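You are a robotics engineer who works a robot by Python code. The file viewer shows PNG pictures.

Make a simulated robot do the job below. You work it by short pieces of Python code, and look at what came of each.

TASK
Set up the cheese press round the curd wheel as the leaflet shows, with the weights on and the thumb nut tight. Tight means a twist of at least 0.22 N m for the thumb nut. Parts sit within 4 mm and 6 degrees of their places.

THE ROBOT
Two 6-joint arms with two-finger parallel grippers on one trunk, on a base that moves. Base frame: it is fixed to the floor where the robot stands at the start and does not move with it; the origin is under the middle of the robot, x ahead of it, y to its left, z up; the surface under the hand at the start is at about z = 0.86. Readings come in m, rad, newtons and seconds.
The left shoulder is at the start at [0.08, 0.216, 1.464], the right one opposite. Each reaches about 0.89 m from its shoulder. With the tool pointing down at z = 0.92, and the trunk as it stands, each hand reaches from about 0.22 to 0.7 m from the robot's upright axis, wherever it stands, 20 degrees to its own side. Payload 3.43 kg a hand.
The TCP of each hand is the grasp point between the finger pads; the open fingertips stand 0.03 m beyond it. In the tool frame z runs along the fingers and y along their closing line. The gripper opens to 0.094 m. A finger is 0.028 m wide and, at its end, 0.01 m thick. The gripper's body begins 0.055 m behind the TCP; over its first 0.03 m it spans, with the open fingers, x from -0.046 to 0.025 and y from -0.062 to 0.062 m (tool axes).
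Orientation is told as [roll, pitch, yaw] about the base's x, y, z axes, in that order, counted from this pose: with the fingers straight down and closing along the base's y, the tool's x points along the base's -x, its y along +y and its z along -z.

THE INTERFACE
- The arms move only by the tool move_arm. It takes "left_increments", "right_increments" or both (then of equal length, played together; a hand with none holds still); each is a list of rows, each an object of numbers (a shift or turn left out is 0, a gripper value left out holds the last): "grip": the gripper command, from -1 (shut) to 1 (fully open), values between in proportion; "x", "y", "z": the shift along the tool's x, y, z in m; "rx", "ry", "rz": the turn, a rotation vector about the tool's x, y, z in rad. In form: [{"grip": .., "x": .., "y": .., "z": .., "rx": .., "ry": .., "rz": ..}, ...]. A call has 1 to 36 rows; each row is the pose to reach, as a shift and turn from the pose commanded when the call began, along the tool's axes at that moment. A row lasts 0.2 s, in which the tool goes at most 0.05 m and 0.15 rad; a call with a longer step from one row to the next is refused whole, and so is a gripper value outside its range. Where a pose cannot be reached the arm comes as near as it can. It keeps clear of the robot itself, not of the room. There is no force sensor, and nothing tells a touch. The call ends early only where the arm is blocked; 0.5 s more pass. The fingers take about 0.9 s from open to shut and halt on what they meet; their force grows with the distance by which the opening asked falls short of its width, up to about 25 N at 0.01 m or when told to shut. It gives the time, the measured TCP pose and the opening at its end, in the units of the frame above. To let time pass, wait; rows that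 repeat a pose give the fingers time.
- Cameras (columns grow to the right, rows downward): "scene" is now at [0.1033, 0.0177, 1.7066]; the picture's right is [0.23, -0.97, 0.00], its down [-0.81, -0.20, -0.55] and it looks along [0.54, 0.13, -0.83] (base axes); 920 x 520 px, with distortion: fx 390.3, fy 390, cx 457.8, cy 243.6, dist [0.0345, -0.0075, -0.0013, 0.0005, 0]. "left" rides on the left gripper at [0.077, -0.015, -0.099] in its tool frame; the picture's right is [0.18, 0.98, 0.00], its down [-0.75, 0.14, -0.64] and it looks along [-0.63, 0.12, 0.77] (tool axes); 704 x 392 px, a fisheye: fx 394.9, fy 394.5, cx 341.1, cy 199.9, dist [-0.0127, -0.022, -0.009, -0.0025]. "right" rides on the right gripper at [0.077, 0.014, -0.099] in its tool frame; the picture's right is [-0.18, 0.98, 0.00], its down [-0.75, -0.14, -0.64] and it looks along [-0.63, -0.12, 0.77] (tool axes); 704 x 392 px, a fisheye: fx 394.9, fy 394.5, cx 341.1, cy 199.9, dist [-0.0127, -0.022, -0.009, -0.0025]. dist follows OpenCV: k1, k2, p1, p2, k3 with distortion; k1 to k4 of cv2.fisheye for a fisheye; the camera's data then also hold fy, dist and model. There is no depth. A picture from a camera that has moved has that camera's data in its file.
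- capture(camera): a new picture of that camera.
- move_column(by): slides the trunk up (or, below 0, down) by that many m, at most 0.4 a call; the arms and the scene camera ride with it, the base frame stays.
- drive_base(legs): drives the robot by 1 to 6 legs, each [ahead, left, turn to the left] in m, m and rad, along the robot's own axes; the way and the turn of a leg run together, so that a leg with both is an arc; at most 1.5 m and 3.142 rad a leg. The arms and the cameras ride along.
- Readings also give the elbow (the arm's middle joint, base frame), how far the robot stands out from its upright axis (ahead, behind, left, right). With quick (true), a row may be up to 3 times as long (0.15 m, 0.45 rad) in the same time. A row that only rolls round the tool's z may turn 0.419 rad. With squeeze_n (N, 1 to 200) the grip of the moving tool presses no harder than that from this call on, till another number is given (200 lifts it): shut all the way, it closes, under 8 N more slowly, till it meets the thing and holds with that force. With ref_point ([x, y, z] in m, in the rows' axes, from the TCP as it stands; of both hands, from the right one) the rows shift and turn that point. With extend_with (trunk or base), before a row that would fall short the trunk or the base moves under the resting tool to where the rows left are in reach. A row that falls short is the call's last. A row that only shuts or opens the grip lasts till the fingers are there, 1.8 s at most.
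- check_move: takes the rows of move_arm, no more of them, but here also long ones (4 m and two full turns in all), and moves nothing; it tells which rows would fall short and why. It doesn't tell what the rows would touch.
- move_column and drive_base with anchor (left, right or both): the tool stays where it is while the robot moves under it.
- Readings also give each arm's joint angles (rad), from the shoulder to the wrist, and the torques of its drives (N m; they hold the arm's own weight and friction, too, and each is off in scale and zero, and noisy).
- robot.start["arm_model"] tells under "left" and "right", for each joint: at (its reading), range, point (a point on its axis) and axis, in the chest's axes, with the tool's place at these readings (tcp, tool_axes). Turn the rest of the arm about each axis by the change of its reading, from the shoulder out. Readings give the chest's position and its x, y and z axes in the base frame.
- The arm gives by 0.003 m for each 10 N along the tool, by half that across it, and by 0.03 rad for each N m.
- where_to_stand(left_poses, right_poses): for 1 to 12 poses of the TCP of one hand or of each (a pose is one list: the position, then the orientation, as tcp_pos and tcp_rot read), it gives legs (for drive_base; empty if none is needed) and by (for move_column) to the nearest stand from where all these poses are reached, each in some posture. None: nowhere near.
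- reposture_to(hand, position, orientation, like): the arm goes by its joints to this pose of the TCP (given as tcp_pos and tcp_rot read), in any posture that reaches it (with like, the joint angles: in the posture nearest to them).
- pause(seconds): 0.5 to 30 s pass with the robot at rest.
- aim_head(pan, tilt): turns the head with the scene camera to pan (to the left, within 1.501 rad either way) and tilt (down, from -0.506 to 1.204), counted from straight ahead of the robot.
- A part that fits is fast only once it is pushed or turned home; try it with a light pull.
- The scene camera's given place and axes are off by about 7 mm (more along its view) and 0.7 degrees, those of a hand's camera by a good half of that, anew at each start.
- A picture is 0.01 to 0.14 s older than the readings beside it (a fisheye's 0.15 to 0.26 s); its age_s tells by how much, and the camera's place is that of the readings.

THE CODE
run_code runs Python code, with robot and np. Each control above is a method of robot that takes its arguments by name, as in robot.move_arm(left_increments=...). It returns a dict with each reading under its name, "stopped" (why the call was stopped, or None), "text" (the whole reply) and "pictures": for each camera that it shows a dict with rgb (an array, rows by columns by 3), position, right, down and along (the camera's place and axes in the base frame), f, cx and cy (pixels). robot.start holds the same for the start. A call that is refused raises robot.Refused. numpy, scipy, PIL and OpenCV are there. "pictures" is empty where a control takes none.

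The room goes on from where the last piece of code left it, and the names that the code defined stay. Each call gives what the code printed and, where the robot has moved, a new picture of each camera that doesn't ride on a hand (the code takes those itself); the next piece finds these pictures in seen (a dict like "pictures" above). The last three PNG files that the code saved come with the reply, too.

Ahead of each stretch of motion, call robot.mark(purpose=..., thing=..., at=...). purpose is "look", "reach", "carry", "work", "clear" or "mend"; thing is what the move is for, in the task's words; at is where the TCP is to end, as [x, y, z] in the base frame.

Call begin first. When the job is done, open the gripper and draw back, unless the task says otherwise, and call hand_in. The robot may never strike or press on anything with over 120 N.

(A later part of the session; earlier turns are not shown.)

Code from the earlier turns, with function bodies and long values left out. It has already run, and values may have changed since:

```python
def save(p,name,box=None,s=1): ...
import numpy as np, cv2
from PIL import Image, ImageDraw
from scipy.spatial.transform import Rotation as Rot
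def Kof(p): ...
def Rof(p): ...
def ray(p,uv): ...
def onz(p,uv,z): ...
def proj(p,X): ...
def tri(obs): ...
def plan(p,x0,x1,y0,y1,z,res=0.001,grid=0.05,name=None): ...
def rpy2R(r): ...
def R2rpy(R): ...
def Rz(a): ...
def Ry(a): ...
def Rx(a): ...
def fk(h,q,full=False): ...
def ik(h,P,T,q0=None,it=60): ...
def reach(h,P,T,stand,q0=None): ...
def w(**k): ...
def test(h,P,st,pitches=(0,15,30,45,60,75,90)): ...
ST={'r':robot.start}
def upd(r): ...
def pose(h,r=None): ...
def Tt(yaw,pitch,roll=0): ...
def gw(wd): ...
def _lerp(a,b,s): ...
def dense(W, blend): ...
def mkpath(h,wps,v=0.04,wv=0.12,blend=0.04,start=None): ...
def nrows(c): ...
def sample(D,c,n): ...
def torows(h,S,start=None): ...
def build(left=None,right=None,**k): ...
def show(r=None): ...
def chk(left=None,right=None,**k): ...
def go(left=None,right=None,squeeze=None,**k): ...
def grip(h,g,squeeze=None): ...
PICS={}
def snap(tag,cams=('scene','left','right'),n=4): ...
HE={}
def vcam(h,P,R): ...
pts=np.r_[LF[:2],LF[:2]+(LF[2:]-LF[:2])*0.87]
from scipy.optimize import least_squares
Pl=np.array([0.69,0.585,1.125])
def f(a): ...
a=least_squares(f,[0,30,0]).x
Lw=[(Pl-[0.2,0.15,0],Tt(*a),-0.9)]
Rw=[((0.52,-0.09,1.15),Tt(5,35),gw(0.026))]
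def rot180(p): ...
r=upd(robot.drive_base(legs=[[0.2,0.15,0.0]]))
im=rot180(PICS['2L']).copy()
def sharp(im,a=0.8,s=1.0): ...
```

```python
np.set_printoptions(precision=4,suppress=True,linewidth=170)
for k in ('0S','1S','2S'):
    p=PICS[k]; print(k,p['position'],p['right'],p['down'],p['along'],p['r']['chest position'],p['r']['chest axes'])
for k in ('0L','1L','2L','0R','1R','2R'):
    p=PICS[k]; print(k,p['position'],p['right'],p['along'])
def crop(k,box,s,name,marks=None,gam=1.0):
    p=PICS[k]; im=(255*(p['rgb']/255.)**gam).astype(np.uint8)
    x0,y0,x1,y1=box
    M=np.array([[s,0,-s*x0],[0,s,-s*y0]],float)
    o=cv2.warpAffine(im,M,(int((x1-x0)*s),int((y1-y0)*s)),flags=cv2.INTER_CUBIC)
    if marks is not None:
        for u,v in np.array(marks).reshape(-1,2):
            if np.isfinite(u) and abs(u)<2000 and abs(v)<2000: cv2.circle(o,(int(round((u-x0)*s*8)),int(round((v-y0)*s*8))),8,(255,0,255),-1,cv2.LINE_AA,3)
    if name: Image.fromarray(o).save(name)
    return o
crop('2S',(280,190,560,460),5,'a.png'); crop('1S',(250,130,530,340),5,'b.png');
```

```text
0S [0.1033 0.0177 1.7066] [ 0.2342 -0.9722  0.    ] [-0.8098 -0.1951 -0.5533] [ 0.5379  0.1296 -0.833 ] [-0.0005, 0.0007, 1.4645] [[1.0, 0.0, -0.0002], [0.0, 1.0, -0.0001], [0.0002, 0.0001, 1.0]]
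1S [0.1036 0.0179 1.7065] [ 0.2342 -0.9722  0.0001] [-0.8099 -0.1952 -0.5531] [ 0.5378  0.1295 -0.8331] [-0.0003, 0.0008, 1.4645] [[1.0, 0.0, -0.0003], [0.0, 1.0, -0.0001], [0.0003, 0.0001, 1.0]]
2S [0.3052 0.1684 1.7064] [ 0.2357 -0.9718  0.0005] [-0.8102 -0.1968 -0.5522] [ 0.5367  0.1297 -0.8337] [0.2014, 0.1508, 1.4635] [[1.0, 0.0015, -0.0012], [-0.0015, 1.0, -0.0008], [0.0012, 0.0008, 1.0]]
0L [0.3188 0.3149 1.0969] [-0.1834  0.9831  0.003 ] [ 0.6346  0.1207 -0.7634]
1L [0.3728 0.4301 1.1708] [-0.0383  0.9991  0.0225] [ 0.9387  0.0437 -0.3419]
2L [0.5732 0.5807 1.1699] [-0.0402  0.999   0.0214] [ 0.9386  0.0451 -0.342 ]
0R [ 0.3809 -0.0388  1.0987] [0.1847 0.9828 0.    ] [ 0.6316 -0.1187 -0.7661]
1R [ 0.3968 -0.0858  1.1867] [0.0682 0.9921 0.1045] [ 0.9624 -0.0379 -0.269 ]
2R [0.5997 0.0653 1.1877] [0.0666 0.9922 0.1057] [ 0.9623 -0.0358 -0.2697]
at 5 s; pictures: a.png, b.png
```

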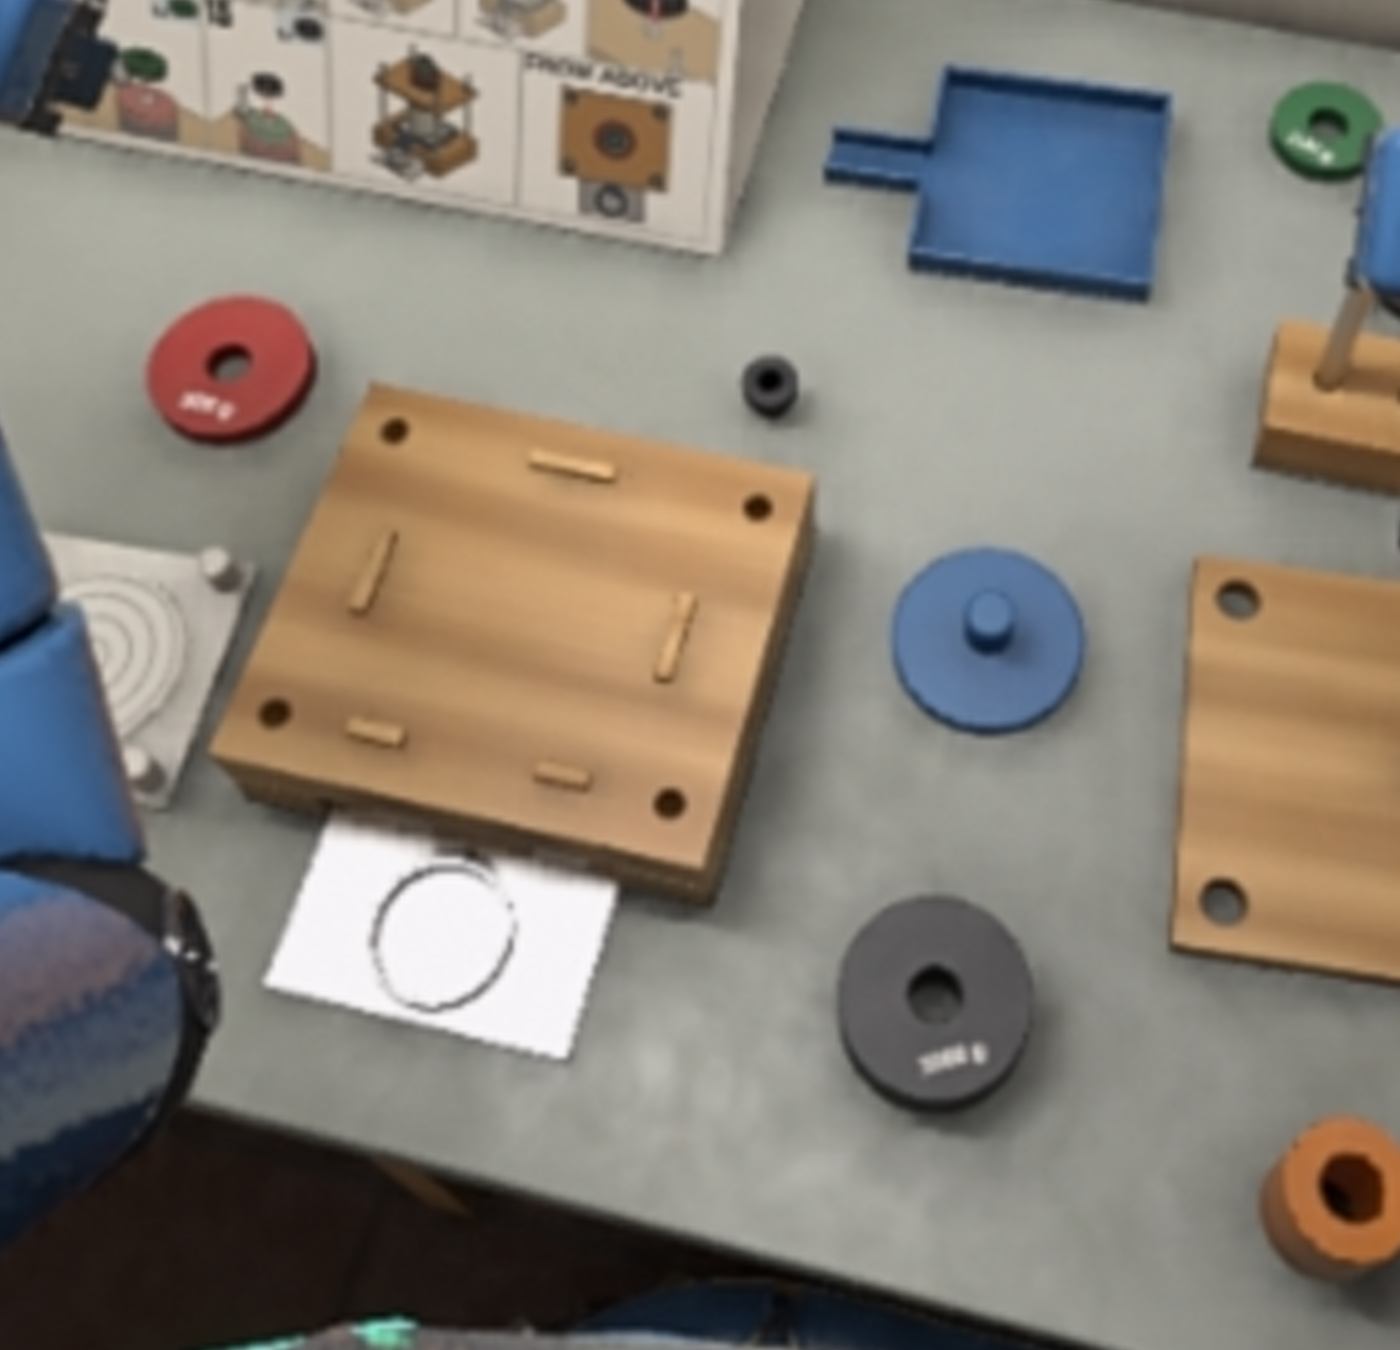

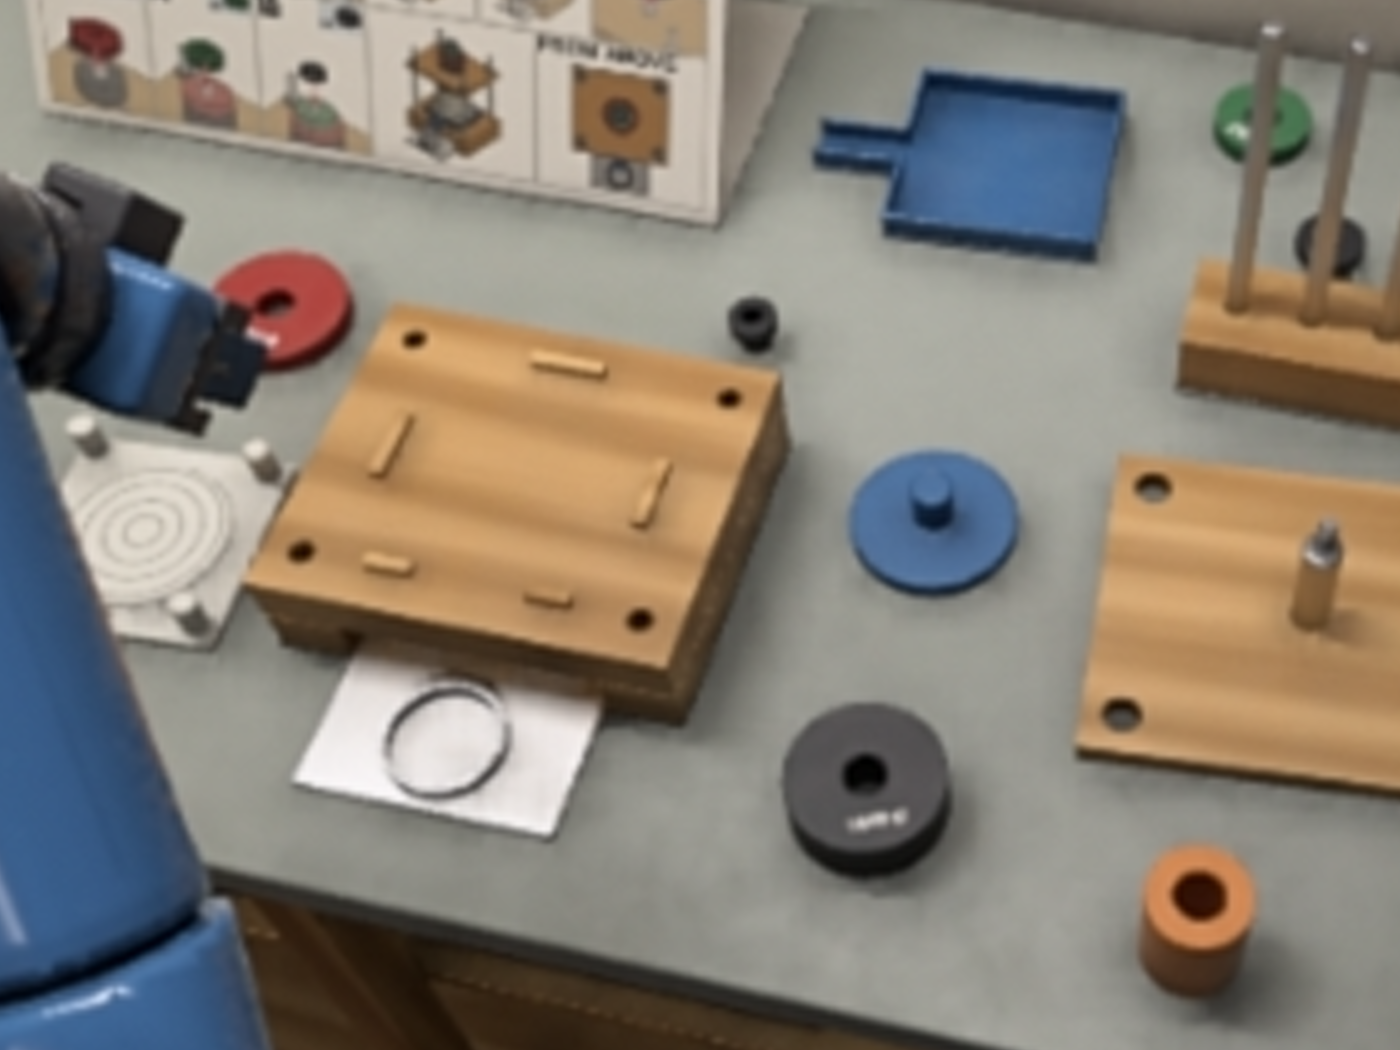

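```python
src4='''
from scipy.optimize import least_squares
from scipy.ndimage import map_coordinates, gaussian_filter
from scipy.sparse import lil_matrix
CAL={c:np.zeros(6) for c in ('scene','left','right')}
def cam(k,cal=None):
    p=PICS[k] if isinstance(k,str) else k; c=(cal or CAL)[p['cam']]
    if 'R0' not in p: p['R0']=Rof(p)
    R=p['R0']; q=dict(p); R2=R@Rot.from_rotvec(c[3:]).as_matrix()
    q.update(position=np.array(p['position'])+R@c[:3],right=R2[:,0],down=R2[:,1],along=R2[:,2]); return q
OBS={}   # (pic,name)->(uv,sigma)
PT={}
def addobs(k,d,f,sig=0.6):
    for n,uv in d.items(): OBS[(k,n)]=(np.array(f(np.array(uv,float))),sig)
def cr(x0,y0,s): return lambda a:a/s+[x0,y0]
x2=lambda a:a/2-0.25
r2=lambda a:np.array([703,391])-(a/2-0.25)
def BA(verbose=True,extra=None):
    cnt={}
    for (k,n) in OBS: cnt.setdefault(n,[]).append(k)
    names=[n for n in cnt if len(cnt[n])>=2]
    for n in names:
        if n not in PT: PT[n]=tri([(cam(k),OBS[(k,n)][0]) for k in cnt[n]])[0]
    idx={n:i for i,n in enumerate(names)}; byk={}
    for (k,n),(uv,s) in OBS.items():
        if n in idx: byk.setdefault(k,[]).append((idx[n],uv,s))
    byk={k:(np.array([a[0] for a in v]),np.array([a[1] for a in v]),np.array([a[2] for a in v])) for k,v in byk.items()}
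    cs=('scene','left','right'); pri=np.r_[[.004,.004,.007],[.008]*3,[.0025]*3,[.005]*3,[.0025]*3,[.005]*3]
    def f(x):
        cal={c:x[6*i:6*i+6] for i,c in enumerate(cs)}; X=x[18:].reshape(-1,3); r=[x[:18]/pri]
        for k,(ii,uv,s) in byk.items(): r.append(((proj(cam(k,cal),X[ii]).reshape(-1,2)-uv)/s[:,None]).ravel())
        if extra: r.append(np.array(extra({n:X[i] for n,i in idx.items()},cal)))
        return np.concatenate(r)
    x0=np.r_[np.concatenate([CAL[c] for c in cs]),np.concatenate([PT[n] for n in names])]
    o=least_squares(f,x0,loss='soft_l1',f_scale=1.5,x_scale=0.003,max_nfev=30)
    sd=np.sqrt(np.diag(np.linalg.inv(o.jac.T@o.jac)))
    for i,c in enumerate(cs):
        CAL[c]=o.x[6*i:6*i+6].copy(); print(c,np.round(CAL[c]*1000,1),'+-',np.round(sd[6*i:6*i+6]*1000,1))
    for n,i in idx.items():
        PT[n]=o.x[18+3*i:21+3*i].copy()
        if verbose: print('%-7s'%n,PT[n],np.round(sd[18+3*i:21+3*i]*1000,1),' '.join('%s:%.1f'%(k,np.linalg.norm(proj(cam(k),PT[n])-OBS[(k,n)][0])) for k in cnt[n]))
    print('rms',np.sqrt(np.mean(o.fun**2)))
'''
open('ba.py','w').write(src4); exec(src4)
addobs('1S',dict(FL=(414,340),FR=(729,398),NL=(300,551),NR=(639,620),cFL=(394,303),cFR=(778,372),cNL=(244,583),cNR=(667,667),red=(275,302),black=(864,773),spacer=(1198,895),knob=(931,490),bFL=(1152,487),bNL=(1121,714),bcNL=(1076,746),bcFL=(1121,455),bushA=(753,313),tFL=(925,71),tFR=(1127,92),tNL=(883,220),tNR=(1096,241),rod1=(1271,30),rod2=(1360,45),lBR=(719,224),mNL=(292,780),mNR=(552,837)),cr(250,130,5))
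addobs('2S',dict(FL=(394,430),FR=(758,507),NL=(274,713),NR=(669,803),cFL=(372,383),cFR=(812,474),cNL=(209,753),cNR=(706,868),red=(229,362),black=(935,993),spacer=(1352,1187),knob=(989,612),green=(1329,123),bFL=(1237,599),bNL=(1222,901),bcFL=(1197,557),bcNL=(1171,944),bushA=(770,380),tFL=(947,68),tFR=(1172,94),tNL=(909,256),tNR=(1149,286),lBR=(722,254),mNL=(263,986),mNR=(568,1060)),cr(280,190,5))
addobs('1L',dict(FL=(659,663),FR=(999,654),cFL=(626,636),cFR=(1027,629),red=(486,666),knob=(1178,681),bFL=(1277,641),bNL=(1378,767),bcFL=(1240,633),bushA=(928,614),green=(1133,458),tFL=(926,466),tFR=(1057,460),tNL=(963,543),tNR=(1112,529),rod1=(1297,269),rod2=(1335,272),rod3=(1369,276),rod4=(1400,279),lBR=(839,576),lBL=(295,558)),r2,0.8)
addobs('2L',dict(tFL=(1178,592),tFR=(1299,568),tNL=(1258,701),tNR=(1385,653),green=(1363,554),lTL=(361,224),lBL=(349,773),lBR=(1145,763)),r2,0.8)
addobs('1R',dict(rod1=(406,378),rod2=(474,369),tFL=(301,588),tFR=(424,577),tNL=(258,657),tNR=(399,655),bushA=(162,719),FR=(108,751),cFR=(138,738),bushB=(954,549),lTR=(158,334),lBR=(169,683),bFR=(724,773),TFR=(986,489)),r2,0.8)
addobs('2R',dict(rod1=(682,497),rod3=(949,461),rod4=(1066,442),tFL=(380,730),tFR=(565,717),bushB=(1257,641),lTR=(154,373),TFR=(1225,553)),r2,0.8)
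addobs('0L',dict(NR=(551,521),cNR=(498,472),mNR=(653,222),mNL=(998,287),bNL=(101,408),bcNL=(130,362)),x2,0.8)
addobs('0R',dict(spacer=(998,150),black=(1338,193),bNR=(656,439),bcNL=(1128,294),bushC=(460,260),bushD=(231,277),knob=(1271,492),bushA=(1349,541),TNR=(2,186)),x2,0.8)
idn=lambda a:a
addobs('1S',dict(bushB=(626.5,192),bushC=(562,323),TFR=(653.5,164.5),TNR=(664.5,390),lTL=(243.5,38.5),lTR=(397.5,60),rod3=(540,142),rod4=(557.7,144.8),bNR=(544,280),bFR=(548,232),lBL=(259,153)),idn,1.2)
addobs('2S',dict(bushB=(691,265),bushD=(684,463),TFR=(717,227),lTL=(257.5,94),lTR=(433.5,120.5)),idn,1.2)
BA()
```

```text
scene [ 2.1  3.8  7.  -2.7  1.2 -2.9] +- [2.5 2.8 1.5 3.  2.6 1.8]
left [-0.8  3.2 -4.5  4.6 11.  -3. ] +- [1.9 1.8 1.5 3.1 3.1 2.2]
right [-0.7 -3.1 -3.7  6.5  1.2  4.2] +- [1.9 1.7 1.4 2.8 2.3 1.9]
FL      [0.666  0.482  0.9194] [2.5 2.1 2.9] 1S:0.2 2S:0.2 1L:0.1
FR      [0.6688 0.312  0.9183] [1.7 1.9 2.2] 1S:0.3 2S:0.2 1L:0.4 1R:0.6
NL      [0.5294 0.48   0.9213] [3.2 3.9 7.3] 1S:0.0 2S:0.0
NR      [0.532  0.3104 0.9195] [2.2 1.8 2.6] 1S:0.2 2S:0.2 0L:0.2
cFL     [0.6867 0.5015 0.9195] [2.6 2.2 3. ] 1S:0.2 2S:0.2 1L:0.0
cFR     [0.6883 0.2921 0.9187] [1.8 2.  2.3] 1S:0.9 2S:0.9 1L:0.8 1R:0.9
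cNL     [0.5088 0.5006 0.9163] [3.  4.  7.2] 1S:0.0 2S:0.0
cNR     [0.5117 0.2902 0.9184] [2.2 1.8 2.6] 1S:0.2 2S:0.7 0L:0.5
red     [0.7023 0.5914 0.8772] [3.2 2.9 3.9] 1S:0.1 2S:0.2 1L:0.1
black   [0.4926 0.1911 0.8917] [1.8 2.  2.2] 1S:0.2 2S:0.1 0R:0.1
spacer  [0.4571 0.0284 0.9189] [1.9 1.9 2.9] 1S:0.4 2S:0.2 0R:0.1
knob    [0.6547 0.2036 0.8956] [1.7 1.9 2.1] 1S:0.4 2S:0.1 1L:0.7 0R:0.2
bFL     [0.6957 0.0968 0.8762] [2.  2.1 2.7] 1S:0.1 2S:0.1 1L:0.2
bNL     [0.5606 0.0837 0.8757] [1.9 2.  2.1] 1S:0.1 2S:0.1 1L:0.6 0L:0.4
bcNL    [0.5415 0.1033 0.8686] [2.1 1.9 2.1] 1S:0.7 2S:1.3 0L:5.9 0R:3.0
bcFL    [0.7145 0.1174 0.8726] [2.1 2.1 2.7] 1S:0.1 2S:0.2 1L:0.1
bushA   [0.7524 0.3314 0.883 ] [1.9 2.  2.3] 1S:0.5 2S:0.3 1L:0.4 1R:0.3 0R:0.7
tFL     [0.9666 0.2953 0.8768] [2.3 2.2 2.6] 1S:0.5 2S:0.9 1L:1.2 2L:2.0 1R:0.2 2R:1.2
tFR     [0.9774 0.1721 0.8754] [2.2 2.1 2.6] 1S:0.4 2S:0.3 1L:1.8 2L:1.4 1R:0.3 2R:0.8
tNL     [0.8493 0.2871 0.8722] [2.1 2.1 2.5] 1S:0.7 2S:1.5 1L:0.7 2L:1.3 1R:3.3
tNR     [0.857  0.1617 0.8743] [2.2 2.2 2.5] 1S:0.6 2S:1.0 1L:0.4 2L:0.8 1R:1.8
rod1    [0.8016 0.0737 1.094 ] [1.9 1.9 2.1] 1S:0.9 1L:0.2 1R:1.1 2R:0.5
rod2    [0.802  0.0338 1.0931] [2.  2.  2.3] 1S:0.6 1L:0.9 1R:0.7
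lBR     [0.8253 0.3788 0.8655] [1.9 2.  2.4] 1S:0.5 2S:0.8 1L:1.2 2L:0.8 1R:0.7
mNL     [0.4367 0.4586 0.8667] [2.2 2.8 4.4] 1S:0.3 2S:0.2 0L:0.1
mNR     [0.4392 0.3297 0.8641] [2.2 1.9 3.9] 1S:0.1 2S:0.3 0L:0.1
green   [0.9816 0.0877 0.8723] [2.8 2.5 3. ] 2S:0.1 1L:0.4 2L:0.4
rod3    [ 0.8009 -0.0052  1.0943] [2.9 2.2 2.3] 1L:0.1 2R:0.0 1S:0.2
rod4    [ 0.7994 -0.0438  1.0949] [3.1 2.5 2.4] 1L:0.2 2R:0.1 1S:0.3
lBL     [0.8093 0.7955 0.8682] [4.1 3.8 4.7] 1L:1.1 2L:0.9 1S:1.1
lTL     [0.9663 0.8044 1.1233] [4.7 3.3 2.5] 2L:0.2 1S:0.6 2S:0.4
bushB   [ 0.9101 -0.2681  0.8789] [3.5 2.9 3.6] 1R:0.5 2R:0.5 1S:1.3 2S:1.7
lTR     [0.9754 0.3831 1.1257] [3.3 2.9 2.3] 1R:0.3 2R:0.2 1S:0.4 2S:0.3
bFR     [ 0.7444 -0.0727  0.8424] [14.8  2.3 14.9] 1R:0.3 1S:2.5
TFR     [ 1.0627 -0.3557  0.8494] [4.8 3.8 4.5] 1R:0.8 2R:0.8 1S:0.8 2S:0.6
bNR     [ 0.5896 -0.0893  0.8597] [11.8  3.5 13.6] 0R:0.3 1S:2.6
bushC   [ 0.4829 -0.1321  0.8794] [ 5.8  5.  11.4] 0R:0.1 1S:0.9
bushD   [ 0.4648 -0.2156  0.8859] [3.3 5.6 7. ] 0R:0.1 2S:0.3
TNR     [ 0.3938 -0.3516  0.856 ] [2.2 4.1 3.7] 0R:0.2 1S:0.9
rms 0.8589373883422056
at 5 s; pictures: none, as the robot has not moved
```

```python
addobs('1S',dict(pFL=(84,428),pFR=(257,452),pNR=(183,606),pC=(141,530)),cr(250,130,5))
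addobs('2S',dict(pFR=(215,563),pNR=(135,762)),cr(280,190,5))
addobs('1L',dict(pFL=(331,768)),r2,0.8); addobs('0L',dict(pNL=(1243,492)),x2,0.8); addobs('0S',dict(pNL=(235+90/6-0.4,130+695/6-0.4),pFL=(235+190/6-0.4,130+516/6-0.4)),idn)
BA(False); print({n:PT[n] for n in ('pFL','pFR','pNR','pNL')})
for n,k in (('pFL','1S'),('pFR','1S'),('pNR','1S'),('pNL','0S')): print(n,onz(cam(k),OBS[(k,n)][0],0.888))
poly=np.array([(432,180),(385,180),(340,245),(305,250),(190,430),(140,480),(110,590),(160,680),(120,784),(1180,784),(1165,600),(1140,555),(1035,365),(1005,352),(970,275),(925,268),(885,370),(930,572),(362,500),(408,370),(432,300)])/2
mk=np.zeros((392,704),np.uint8); cv2.fillPoly(mk,[poly.astype(np.int32)],1)
DT=cv2.distanceTransform(np.pad(1-mk,1),cv2.DIST_L2,3)[1:-1,1:-1]
HN=['FL','FR','NL','NR']; H=np.array([PT[n] for n in HN]); Q=np.r_[H,H+[0,0,0.02],H+[0,0,0.04]]
res=[]
import itertools
for x,y,z,yaw,pt in itertools.product((0.48,0.52,0.56),(0.57,0.6,0.63),(0.99,1.03,1.07),(-50,-40,-30,-20,-10,0),(10,20,30,40,50)):
    uv=np.round(proj(vcam('left',(x,y,z),Tt(yaw,pt)),Q)).astype(int)
    if (uv<0).any() or (uv[:,0]>703).any() or (uv[:,1]>391).any(): continue
    m=DT[uv[:,1],uv[:,0]].min()
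    if m>12:
        q,e,mg=reach('left',(x,y,z),Tt(yaw,pt),(0.2014,0.1508,0,1.4635),ST['r']['left_joint angles'])
        if e<1e-3 and mg>0.08: res.append((round(float(m)),x,y,z,yaw,pt,round(mg,2),uv[:4].tolist()))
for r_ in sorted(res,reverse=True)[:20]: print(r_)
```

```text
scene [ 2.6  3.7  6.7 -2.8  0.7 -2.7] +- [2.5 2.8 1.4 2.9 2.5 1.8]
left [-0.8  2.8 -4.6  4.1 10.9 -3.7] +- [1.9 1.7 1.5 3.  3.  2. ]
right [-0.7 -3.1 -3.7  6.5  1.2  4.1] +- [1.9 1.7 1.4 2.8 2.2 1.9]
rms 0.8396988748366113
{'pFL': array([0.5862, 0.635 , 0.8981]), 'pFR': array([0.5968, 0.5459, 0.8915]), 'pNR': array([0.506 , 0.5431, 0.8843]), 'pNL': array([0.4946, 0.6301, 0.8955])}
pFL [0.5919 0.6409 0.888 ]
pFR [0.599  0.5481 0.888 ]
pNR [0.5041 0.5408 0.888 ]
pNL [0.4981 0.6359 0.888 ]
(12, 0.48, 0.63, 0.99, -20, 50, np.float64(0.17), [[238, 104], [114, 102], [137, 54], [23, 73]])
at 5 s; pictures: none, as the robot has not moved
```

```python
poly=r2(np.array([(225,0),(232,60),(283,198),(550,218),(570,258),(610,467),(640,470),(650,548),(700,562),(740,572),(795,572),(830,495),(885,262),(1180,307),(1255,148),(1240,100),(1292,0)],float))
mk=np.zeros((392,704),np.uint8); cv2.fillPoly(mk,[poly.astype(np.int32)],1)
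DT=cv2.distanceTransform(np.pad(1-mk,1),cv2.DIST_L2,3)[1:-1,1:-1]
res=[]
for x,y,z,yaw,pt in itertools.product((0.48,0.52,0.56),(0.57,0.6,0.63),(0.99,1.03,1.07),(-50,-40,-30,-20,-10,0),(10,20,30,40,50)):
    uv=np.round(proj(vcam('left',(x,y,z),Tt(yaw,pt)),Q)).astype(int)
    if (uv<0).any() or (uv[:,0]>703).any() or (uv[:,1]>391).any(): continue
    m=DT[uv[:,1],uv[:,0]].min()
    if m>20:
        q,e,mg=reach('left',(x,y,z),Tt(yaw,pt),(0.2014,0.1508,0,1.4635),ST['r']['left_joint angles'])
        if e<1e-3 and mg>0.06: res.append((round(float(m)),x,y,z,yaw,pt,round(float(mg),2),uv[:4].tolist()))
for r_ in sorted(res,reverse=True)[:30]: print(r_)
```

```text
(28, 0.56, 0.63, 0.99, -40, 50, 0.11, [[267, 94], [161, 107], [108, 40], [50, 79]])
(27, 0.52, 0.63, 0.99, -30, 50, 0.14, [[258, 100], [139, 105], [127, 46], [37, 76]])
(25, 0.48, 0.6, 0.99, -20, 50, 0.19, [[268, 105], [132, 102], [173, 51], [36, 69]])
(24, 0.56, 0.63, 0.99, -40, 40, 0.11, [[261, 136], [155, 153], [109, 68], [47, 115]])
(24, 0.48, 0.6, 1.03, -20, 40, 0.09, [[269, 108], [135, 113], [189, 27], [49, 61]])
(23, 0.52, 0.63, 0.99, -30, 40, 0.13, [[251, 143], [134, 150], [127, 76], [34, 110]])
(21, 0.48, 0.63, 1.03, -20, 40, 0.07, [[240, 108], [117, 114], [154, 34], [34, 66]])
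(21, 0.48, 0.6, 0.99, -20, 40, 0.18, [[261, 149], [126, 147], [172, 82], [35, 102]])
at 5 s; pictures: none, as the robot has not moved
```

```python
src5='''
HES={'left':[],'right':[]}
CP={}
def he_add(h,p,r):
    P=np.array(r[h+'_tcp_pos']); R=rpy2R(r[h+'_tcp_rot']); s=(R.T@(np.array(p['position'])-P),R.T@Rof(p))
    if not HES[h] or np.abs(HES[h][-1][0]-s[0]).max()>1e-4: HES[h].append(s)
def he_fix():
    for h in HES: HE[h]=(np.mean([s[0] for s in HES[h]],0),Rot.from_matrix([s[1] for s in HES[h]]).mean().as_matrix())
def tcp_of(p):
    t,M=HE[p['cam']]; R=Rof(p)@M.T; return np.array(p['position'])-R@t,R
def sense():
    for h in ('left','right'):
        p=robot.capture(camera=h)['pictures'][h]; p['cam']=h; CP[h]=p; he_add(h,p,ST['r'])
def upd(r):
    if 'left_tcp_pos' in r:
        ST['r']=r; sense()
    return r
def pose(h,r=None): return tcp_of(CP[h])
def stand():
    r=ST['r']; c=r['chest position']; a=r['chest axes'][0]; return (c[0],c[1],np.arctan2(a[1],a[0]),c[2])
def fingerpts(wd):
    o=[]
    for s in (-1,1):
        for x in (-0.014,0.014):
            for z in np.arange(-0.05,0.0301,0.005): o.append((x,s*wd/2,z))
        for x in np.arange(-0.014,0.0141,0.004): o.append((x,s*wd/2,0.03))
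    return np.array(o)
'''
open('mot2.py','w').write(src5); exec(src5)
for k in ('0L','1L','0R','1R'): he_add(PICS[k]['cam'],PICS[k],PICS[k]['r'])
sense(); he_fix(); print(HE['left'][0],HE['right'][0])
ims=[]
for k,wd in (('0R',0.0941),('2R',0.0258),('0L',0.0942),('2L',0.0055)):
    P,R=tcp_of(PICS[k]); ims.append(crop(k,(100,70,580,310),2.8,None,proj(cam(k),P+fingerpts(wd)@R.T),gam=0.5))
Image.fromarray(np.vstack(ims[:2])).save('a.png'); Image.fromarray(np.vstack(ims[2:])).save('b.png')
st=stand(); print(st)
for n,yaw in (('FL',50),('FR',42),('NL',62),('NR',55)):
  for pt in (35,40):
    print(n,pt,[np.round(reach('right',(*PT[n][:2],z),Tt(yaw,pt),st,ST['r']['right_joint angles'])[1:],3).tolist() for z in (1.09,1.165)])
```

```text
[ 0.0765 -0.0133 -0.0979] [ 0.0775  0.0143 -0.0992]
(0.2014, 0.1508, np.float64(0.0014999988750015187), 1.4635)
FL 35 [[0.0, 0.711], [0.0, 0.521]]
FL 40 [[0.0, 0.795], [0.0, 0.602]]
FR 35 [[0.0, 0.499], [0.0, 0.284]]
FR 40 [[0.0, 0.603], [0.0, 0.382]]
NL 35 [[0.0, 0.577], [0.0, 0.377]]
NL 40 [[0.0, 0.673], [0.0, 0.468]]
NR 35 [[0.0, 0.421], [0.0, 0.175]]
NR 40 [[0.0, 0.399], [0.0, 0.271]]
at 5 s; pictures: a.png, b.png
```

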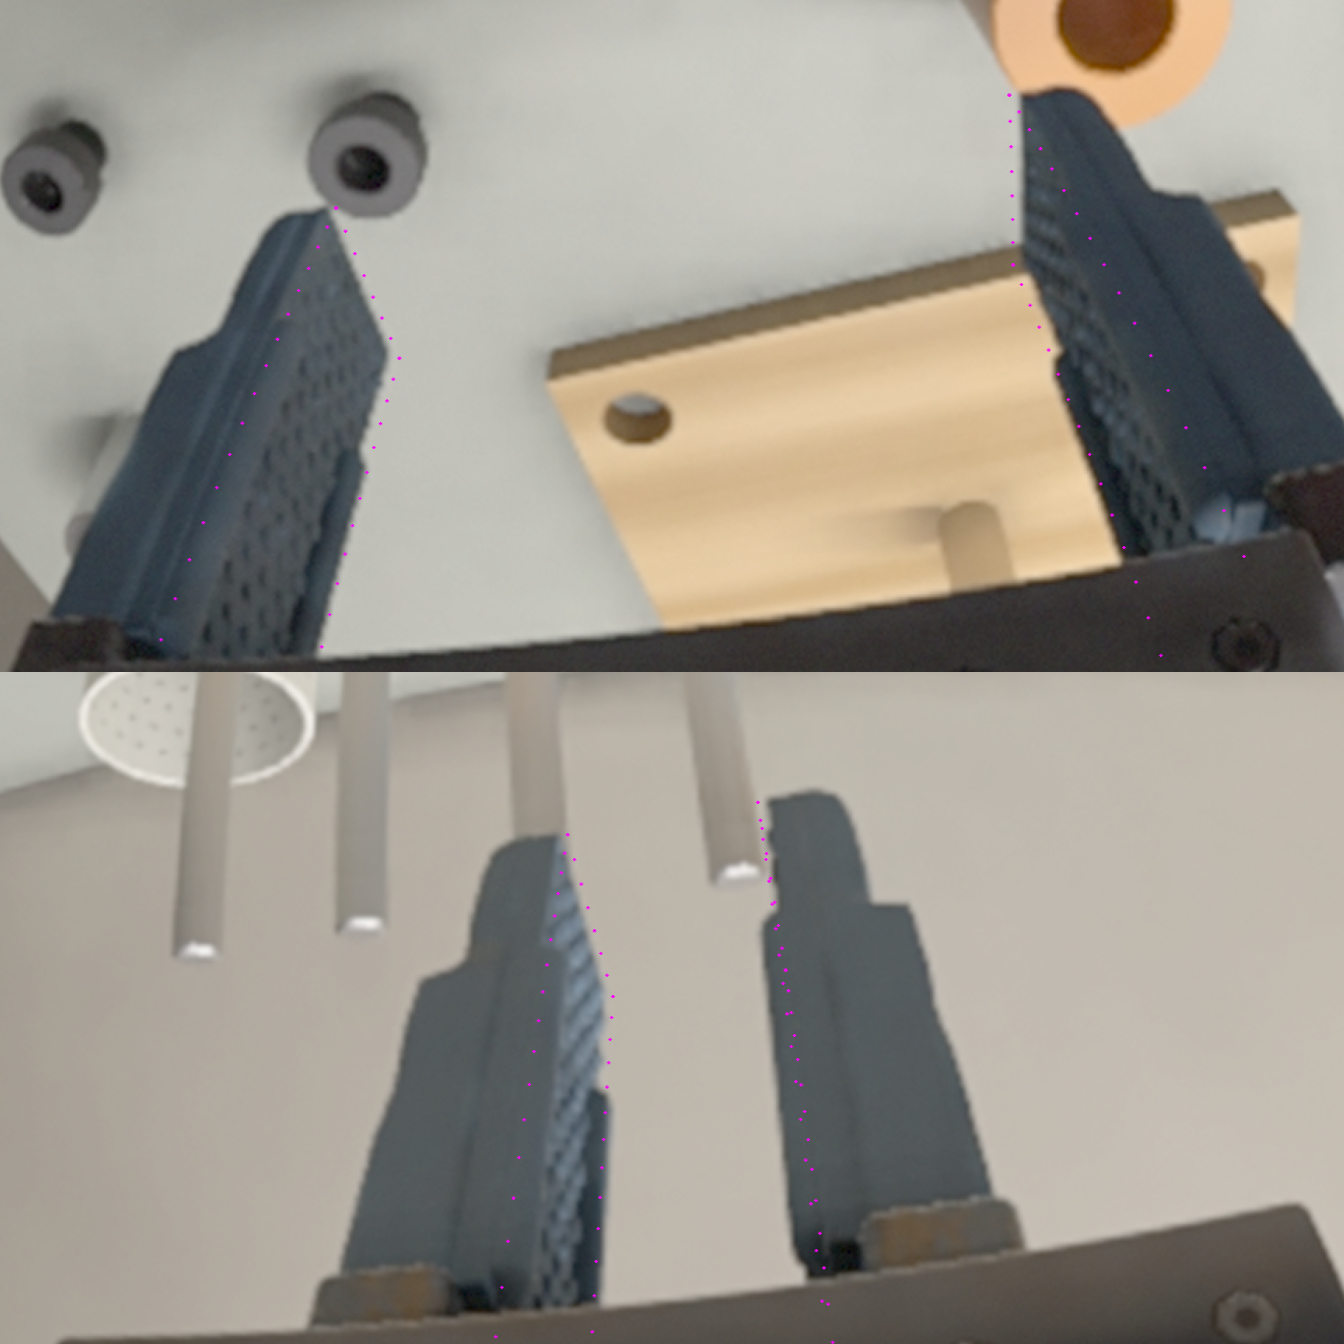

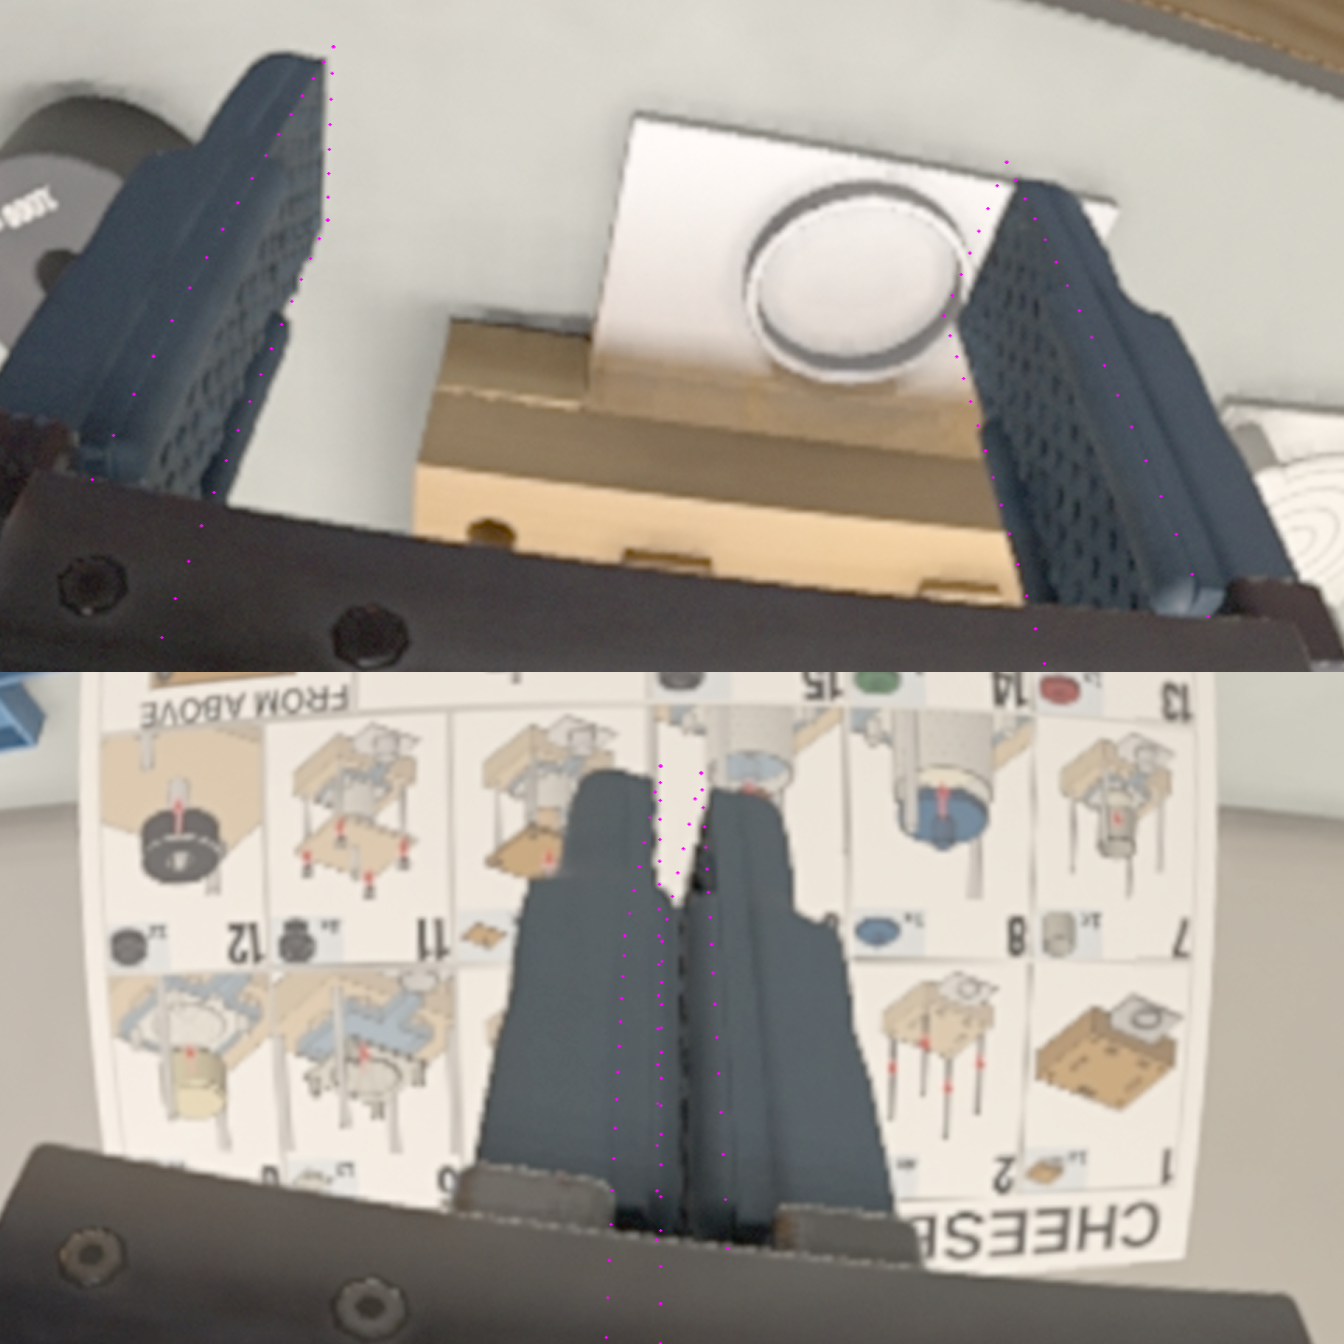

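```python
TR=Tt(1,36)
G=np.array([PT['rod1'][0],PT['rod1'][1],PT['rod1'][2]-0.022])
pre=G-TR[:,2]*0.06
Lw=[((0.50,0.62,1.02),Tt(-25,40))]; Rw=[(pre,TR,gw(0.022))]
print(np.round(proj(vcam('left',*Lw[0]),Q)).tolist())
S=chk(left=Lw,right=Rw)
robot.mark(purpose='reach',thing='first rod',at=list(map(float,G)))
go(left=Lw,right=Rw); show()
snap('3')
save(rot180(PICS['3L']),'a.png',s=2); save(rot180(PICS['3R']),'b.png',s=2)
```

```text
[[259.0, 115.0], [134.0, 124.0], [158.0, 38.0], [43.0, 77.0], [255.0, 136.0], [130.0, 141.0], [149.0, 65.0], [36.0, 97.0], [251.0, 158.0], [126.0, 158.0], [140.0, 95.0], [29.0, 117.0]]
7 rows: every row is in reach
left t 6.6 at [0.497  0.62   1.0194] err mm [-3.  -0.  -0.6] rot mrad [ 2.2 -3.6 -3.5] w 0.0055 tq [0.16, 7.8, 0.34, 7.03, 0.63, 0.24, 0.05]
right t 6.6 at [0.7644 0.0725 1.1207] err mm [-1.9 -0.5  0.1] rot mrad [-1.8 -4.2 -0.5] w 0.0231 tq [-0.03, 11.63, -0.36, 7.01, -0.23, 0.76, -0.01]
t 6.6 stopped None chest [0.2013, 0.1489, 1.4644]
  left [0.4992, 0.6185, 1.0215] [0.008, -0.702, -0.442] w 0.0055 q [1.262, -0.059, 0.0, 1.993, 0.75, -1.925, -1.429] elb [0.2837, 0.381, 1.1008] tq [0.16, 7.8, 0.34, 7.03, 0.63, 0.24, 0.05]
  right [0.7639, 0.0733, 1.121] [-0.003, -0.632, 0.018] w 0.0231 q [-0.363, 0.222, 0.0, 2.019, -0.206, -1.637, 0.271] elb [0.39, -0.0218, 1.1174] tq [-0.03, 11.63, -0.36, 7.01, -0.23, 0.76, -0.01]
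at 7 s; pictures: scene, a.png, b.png
```

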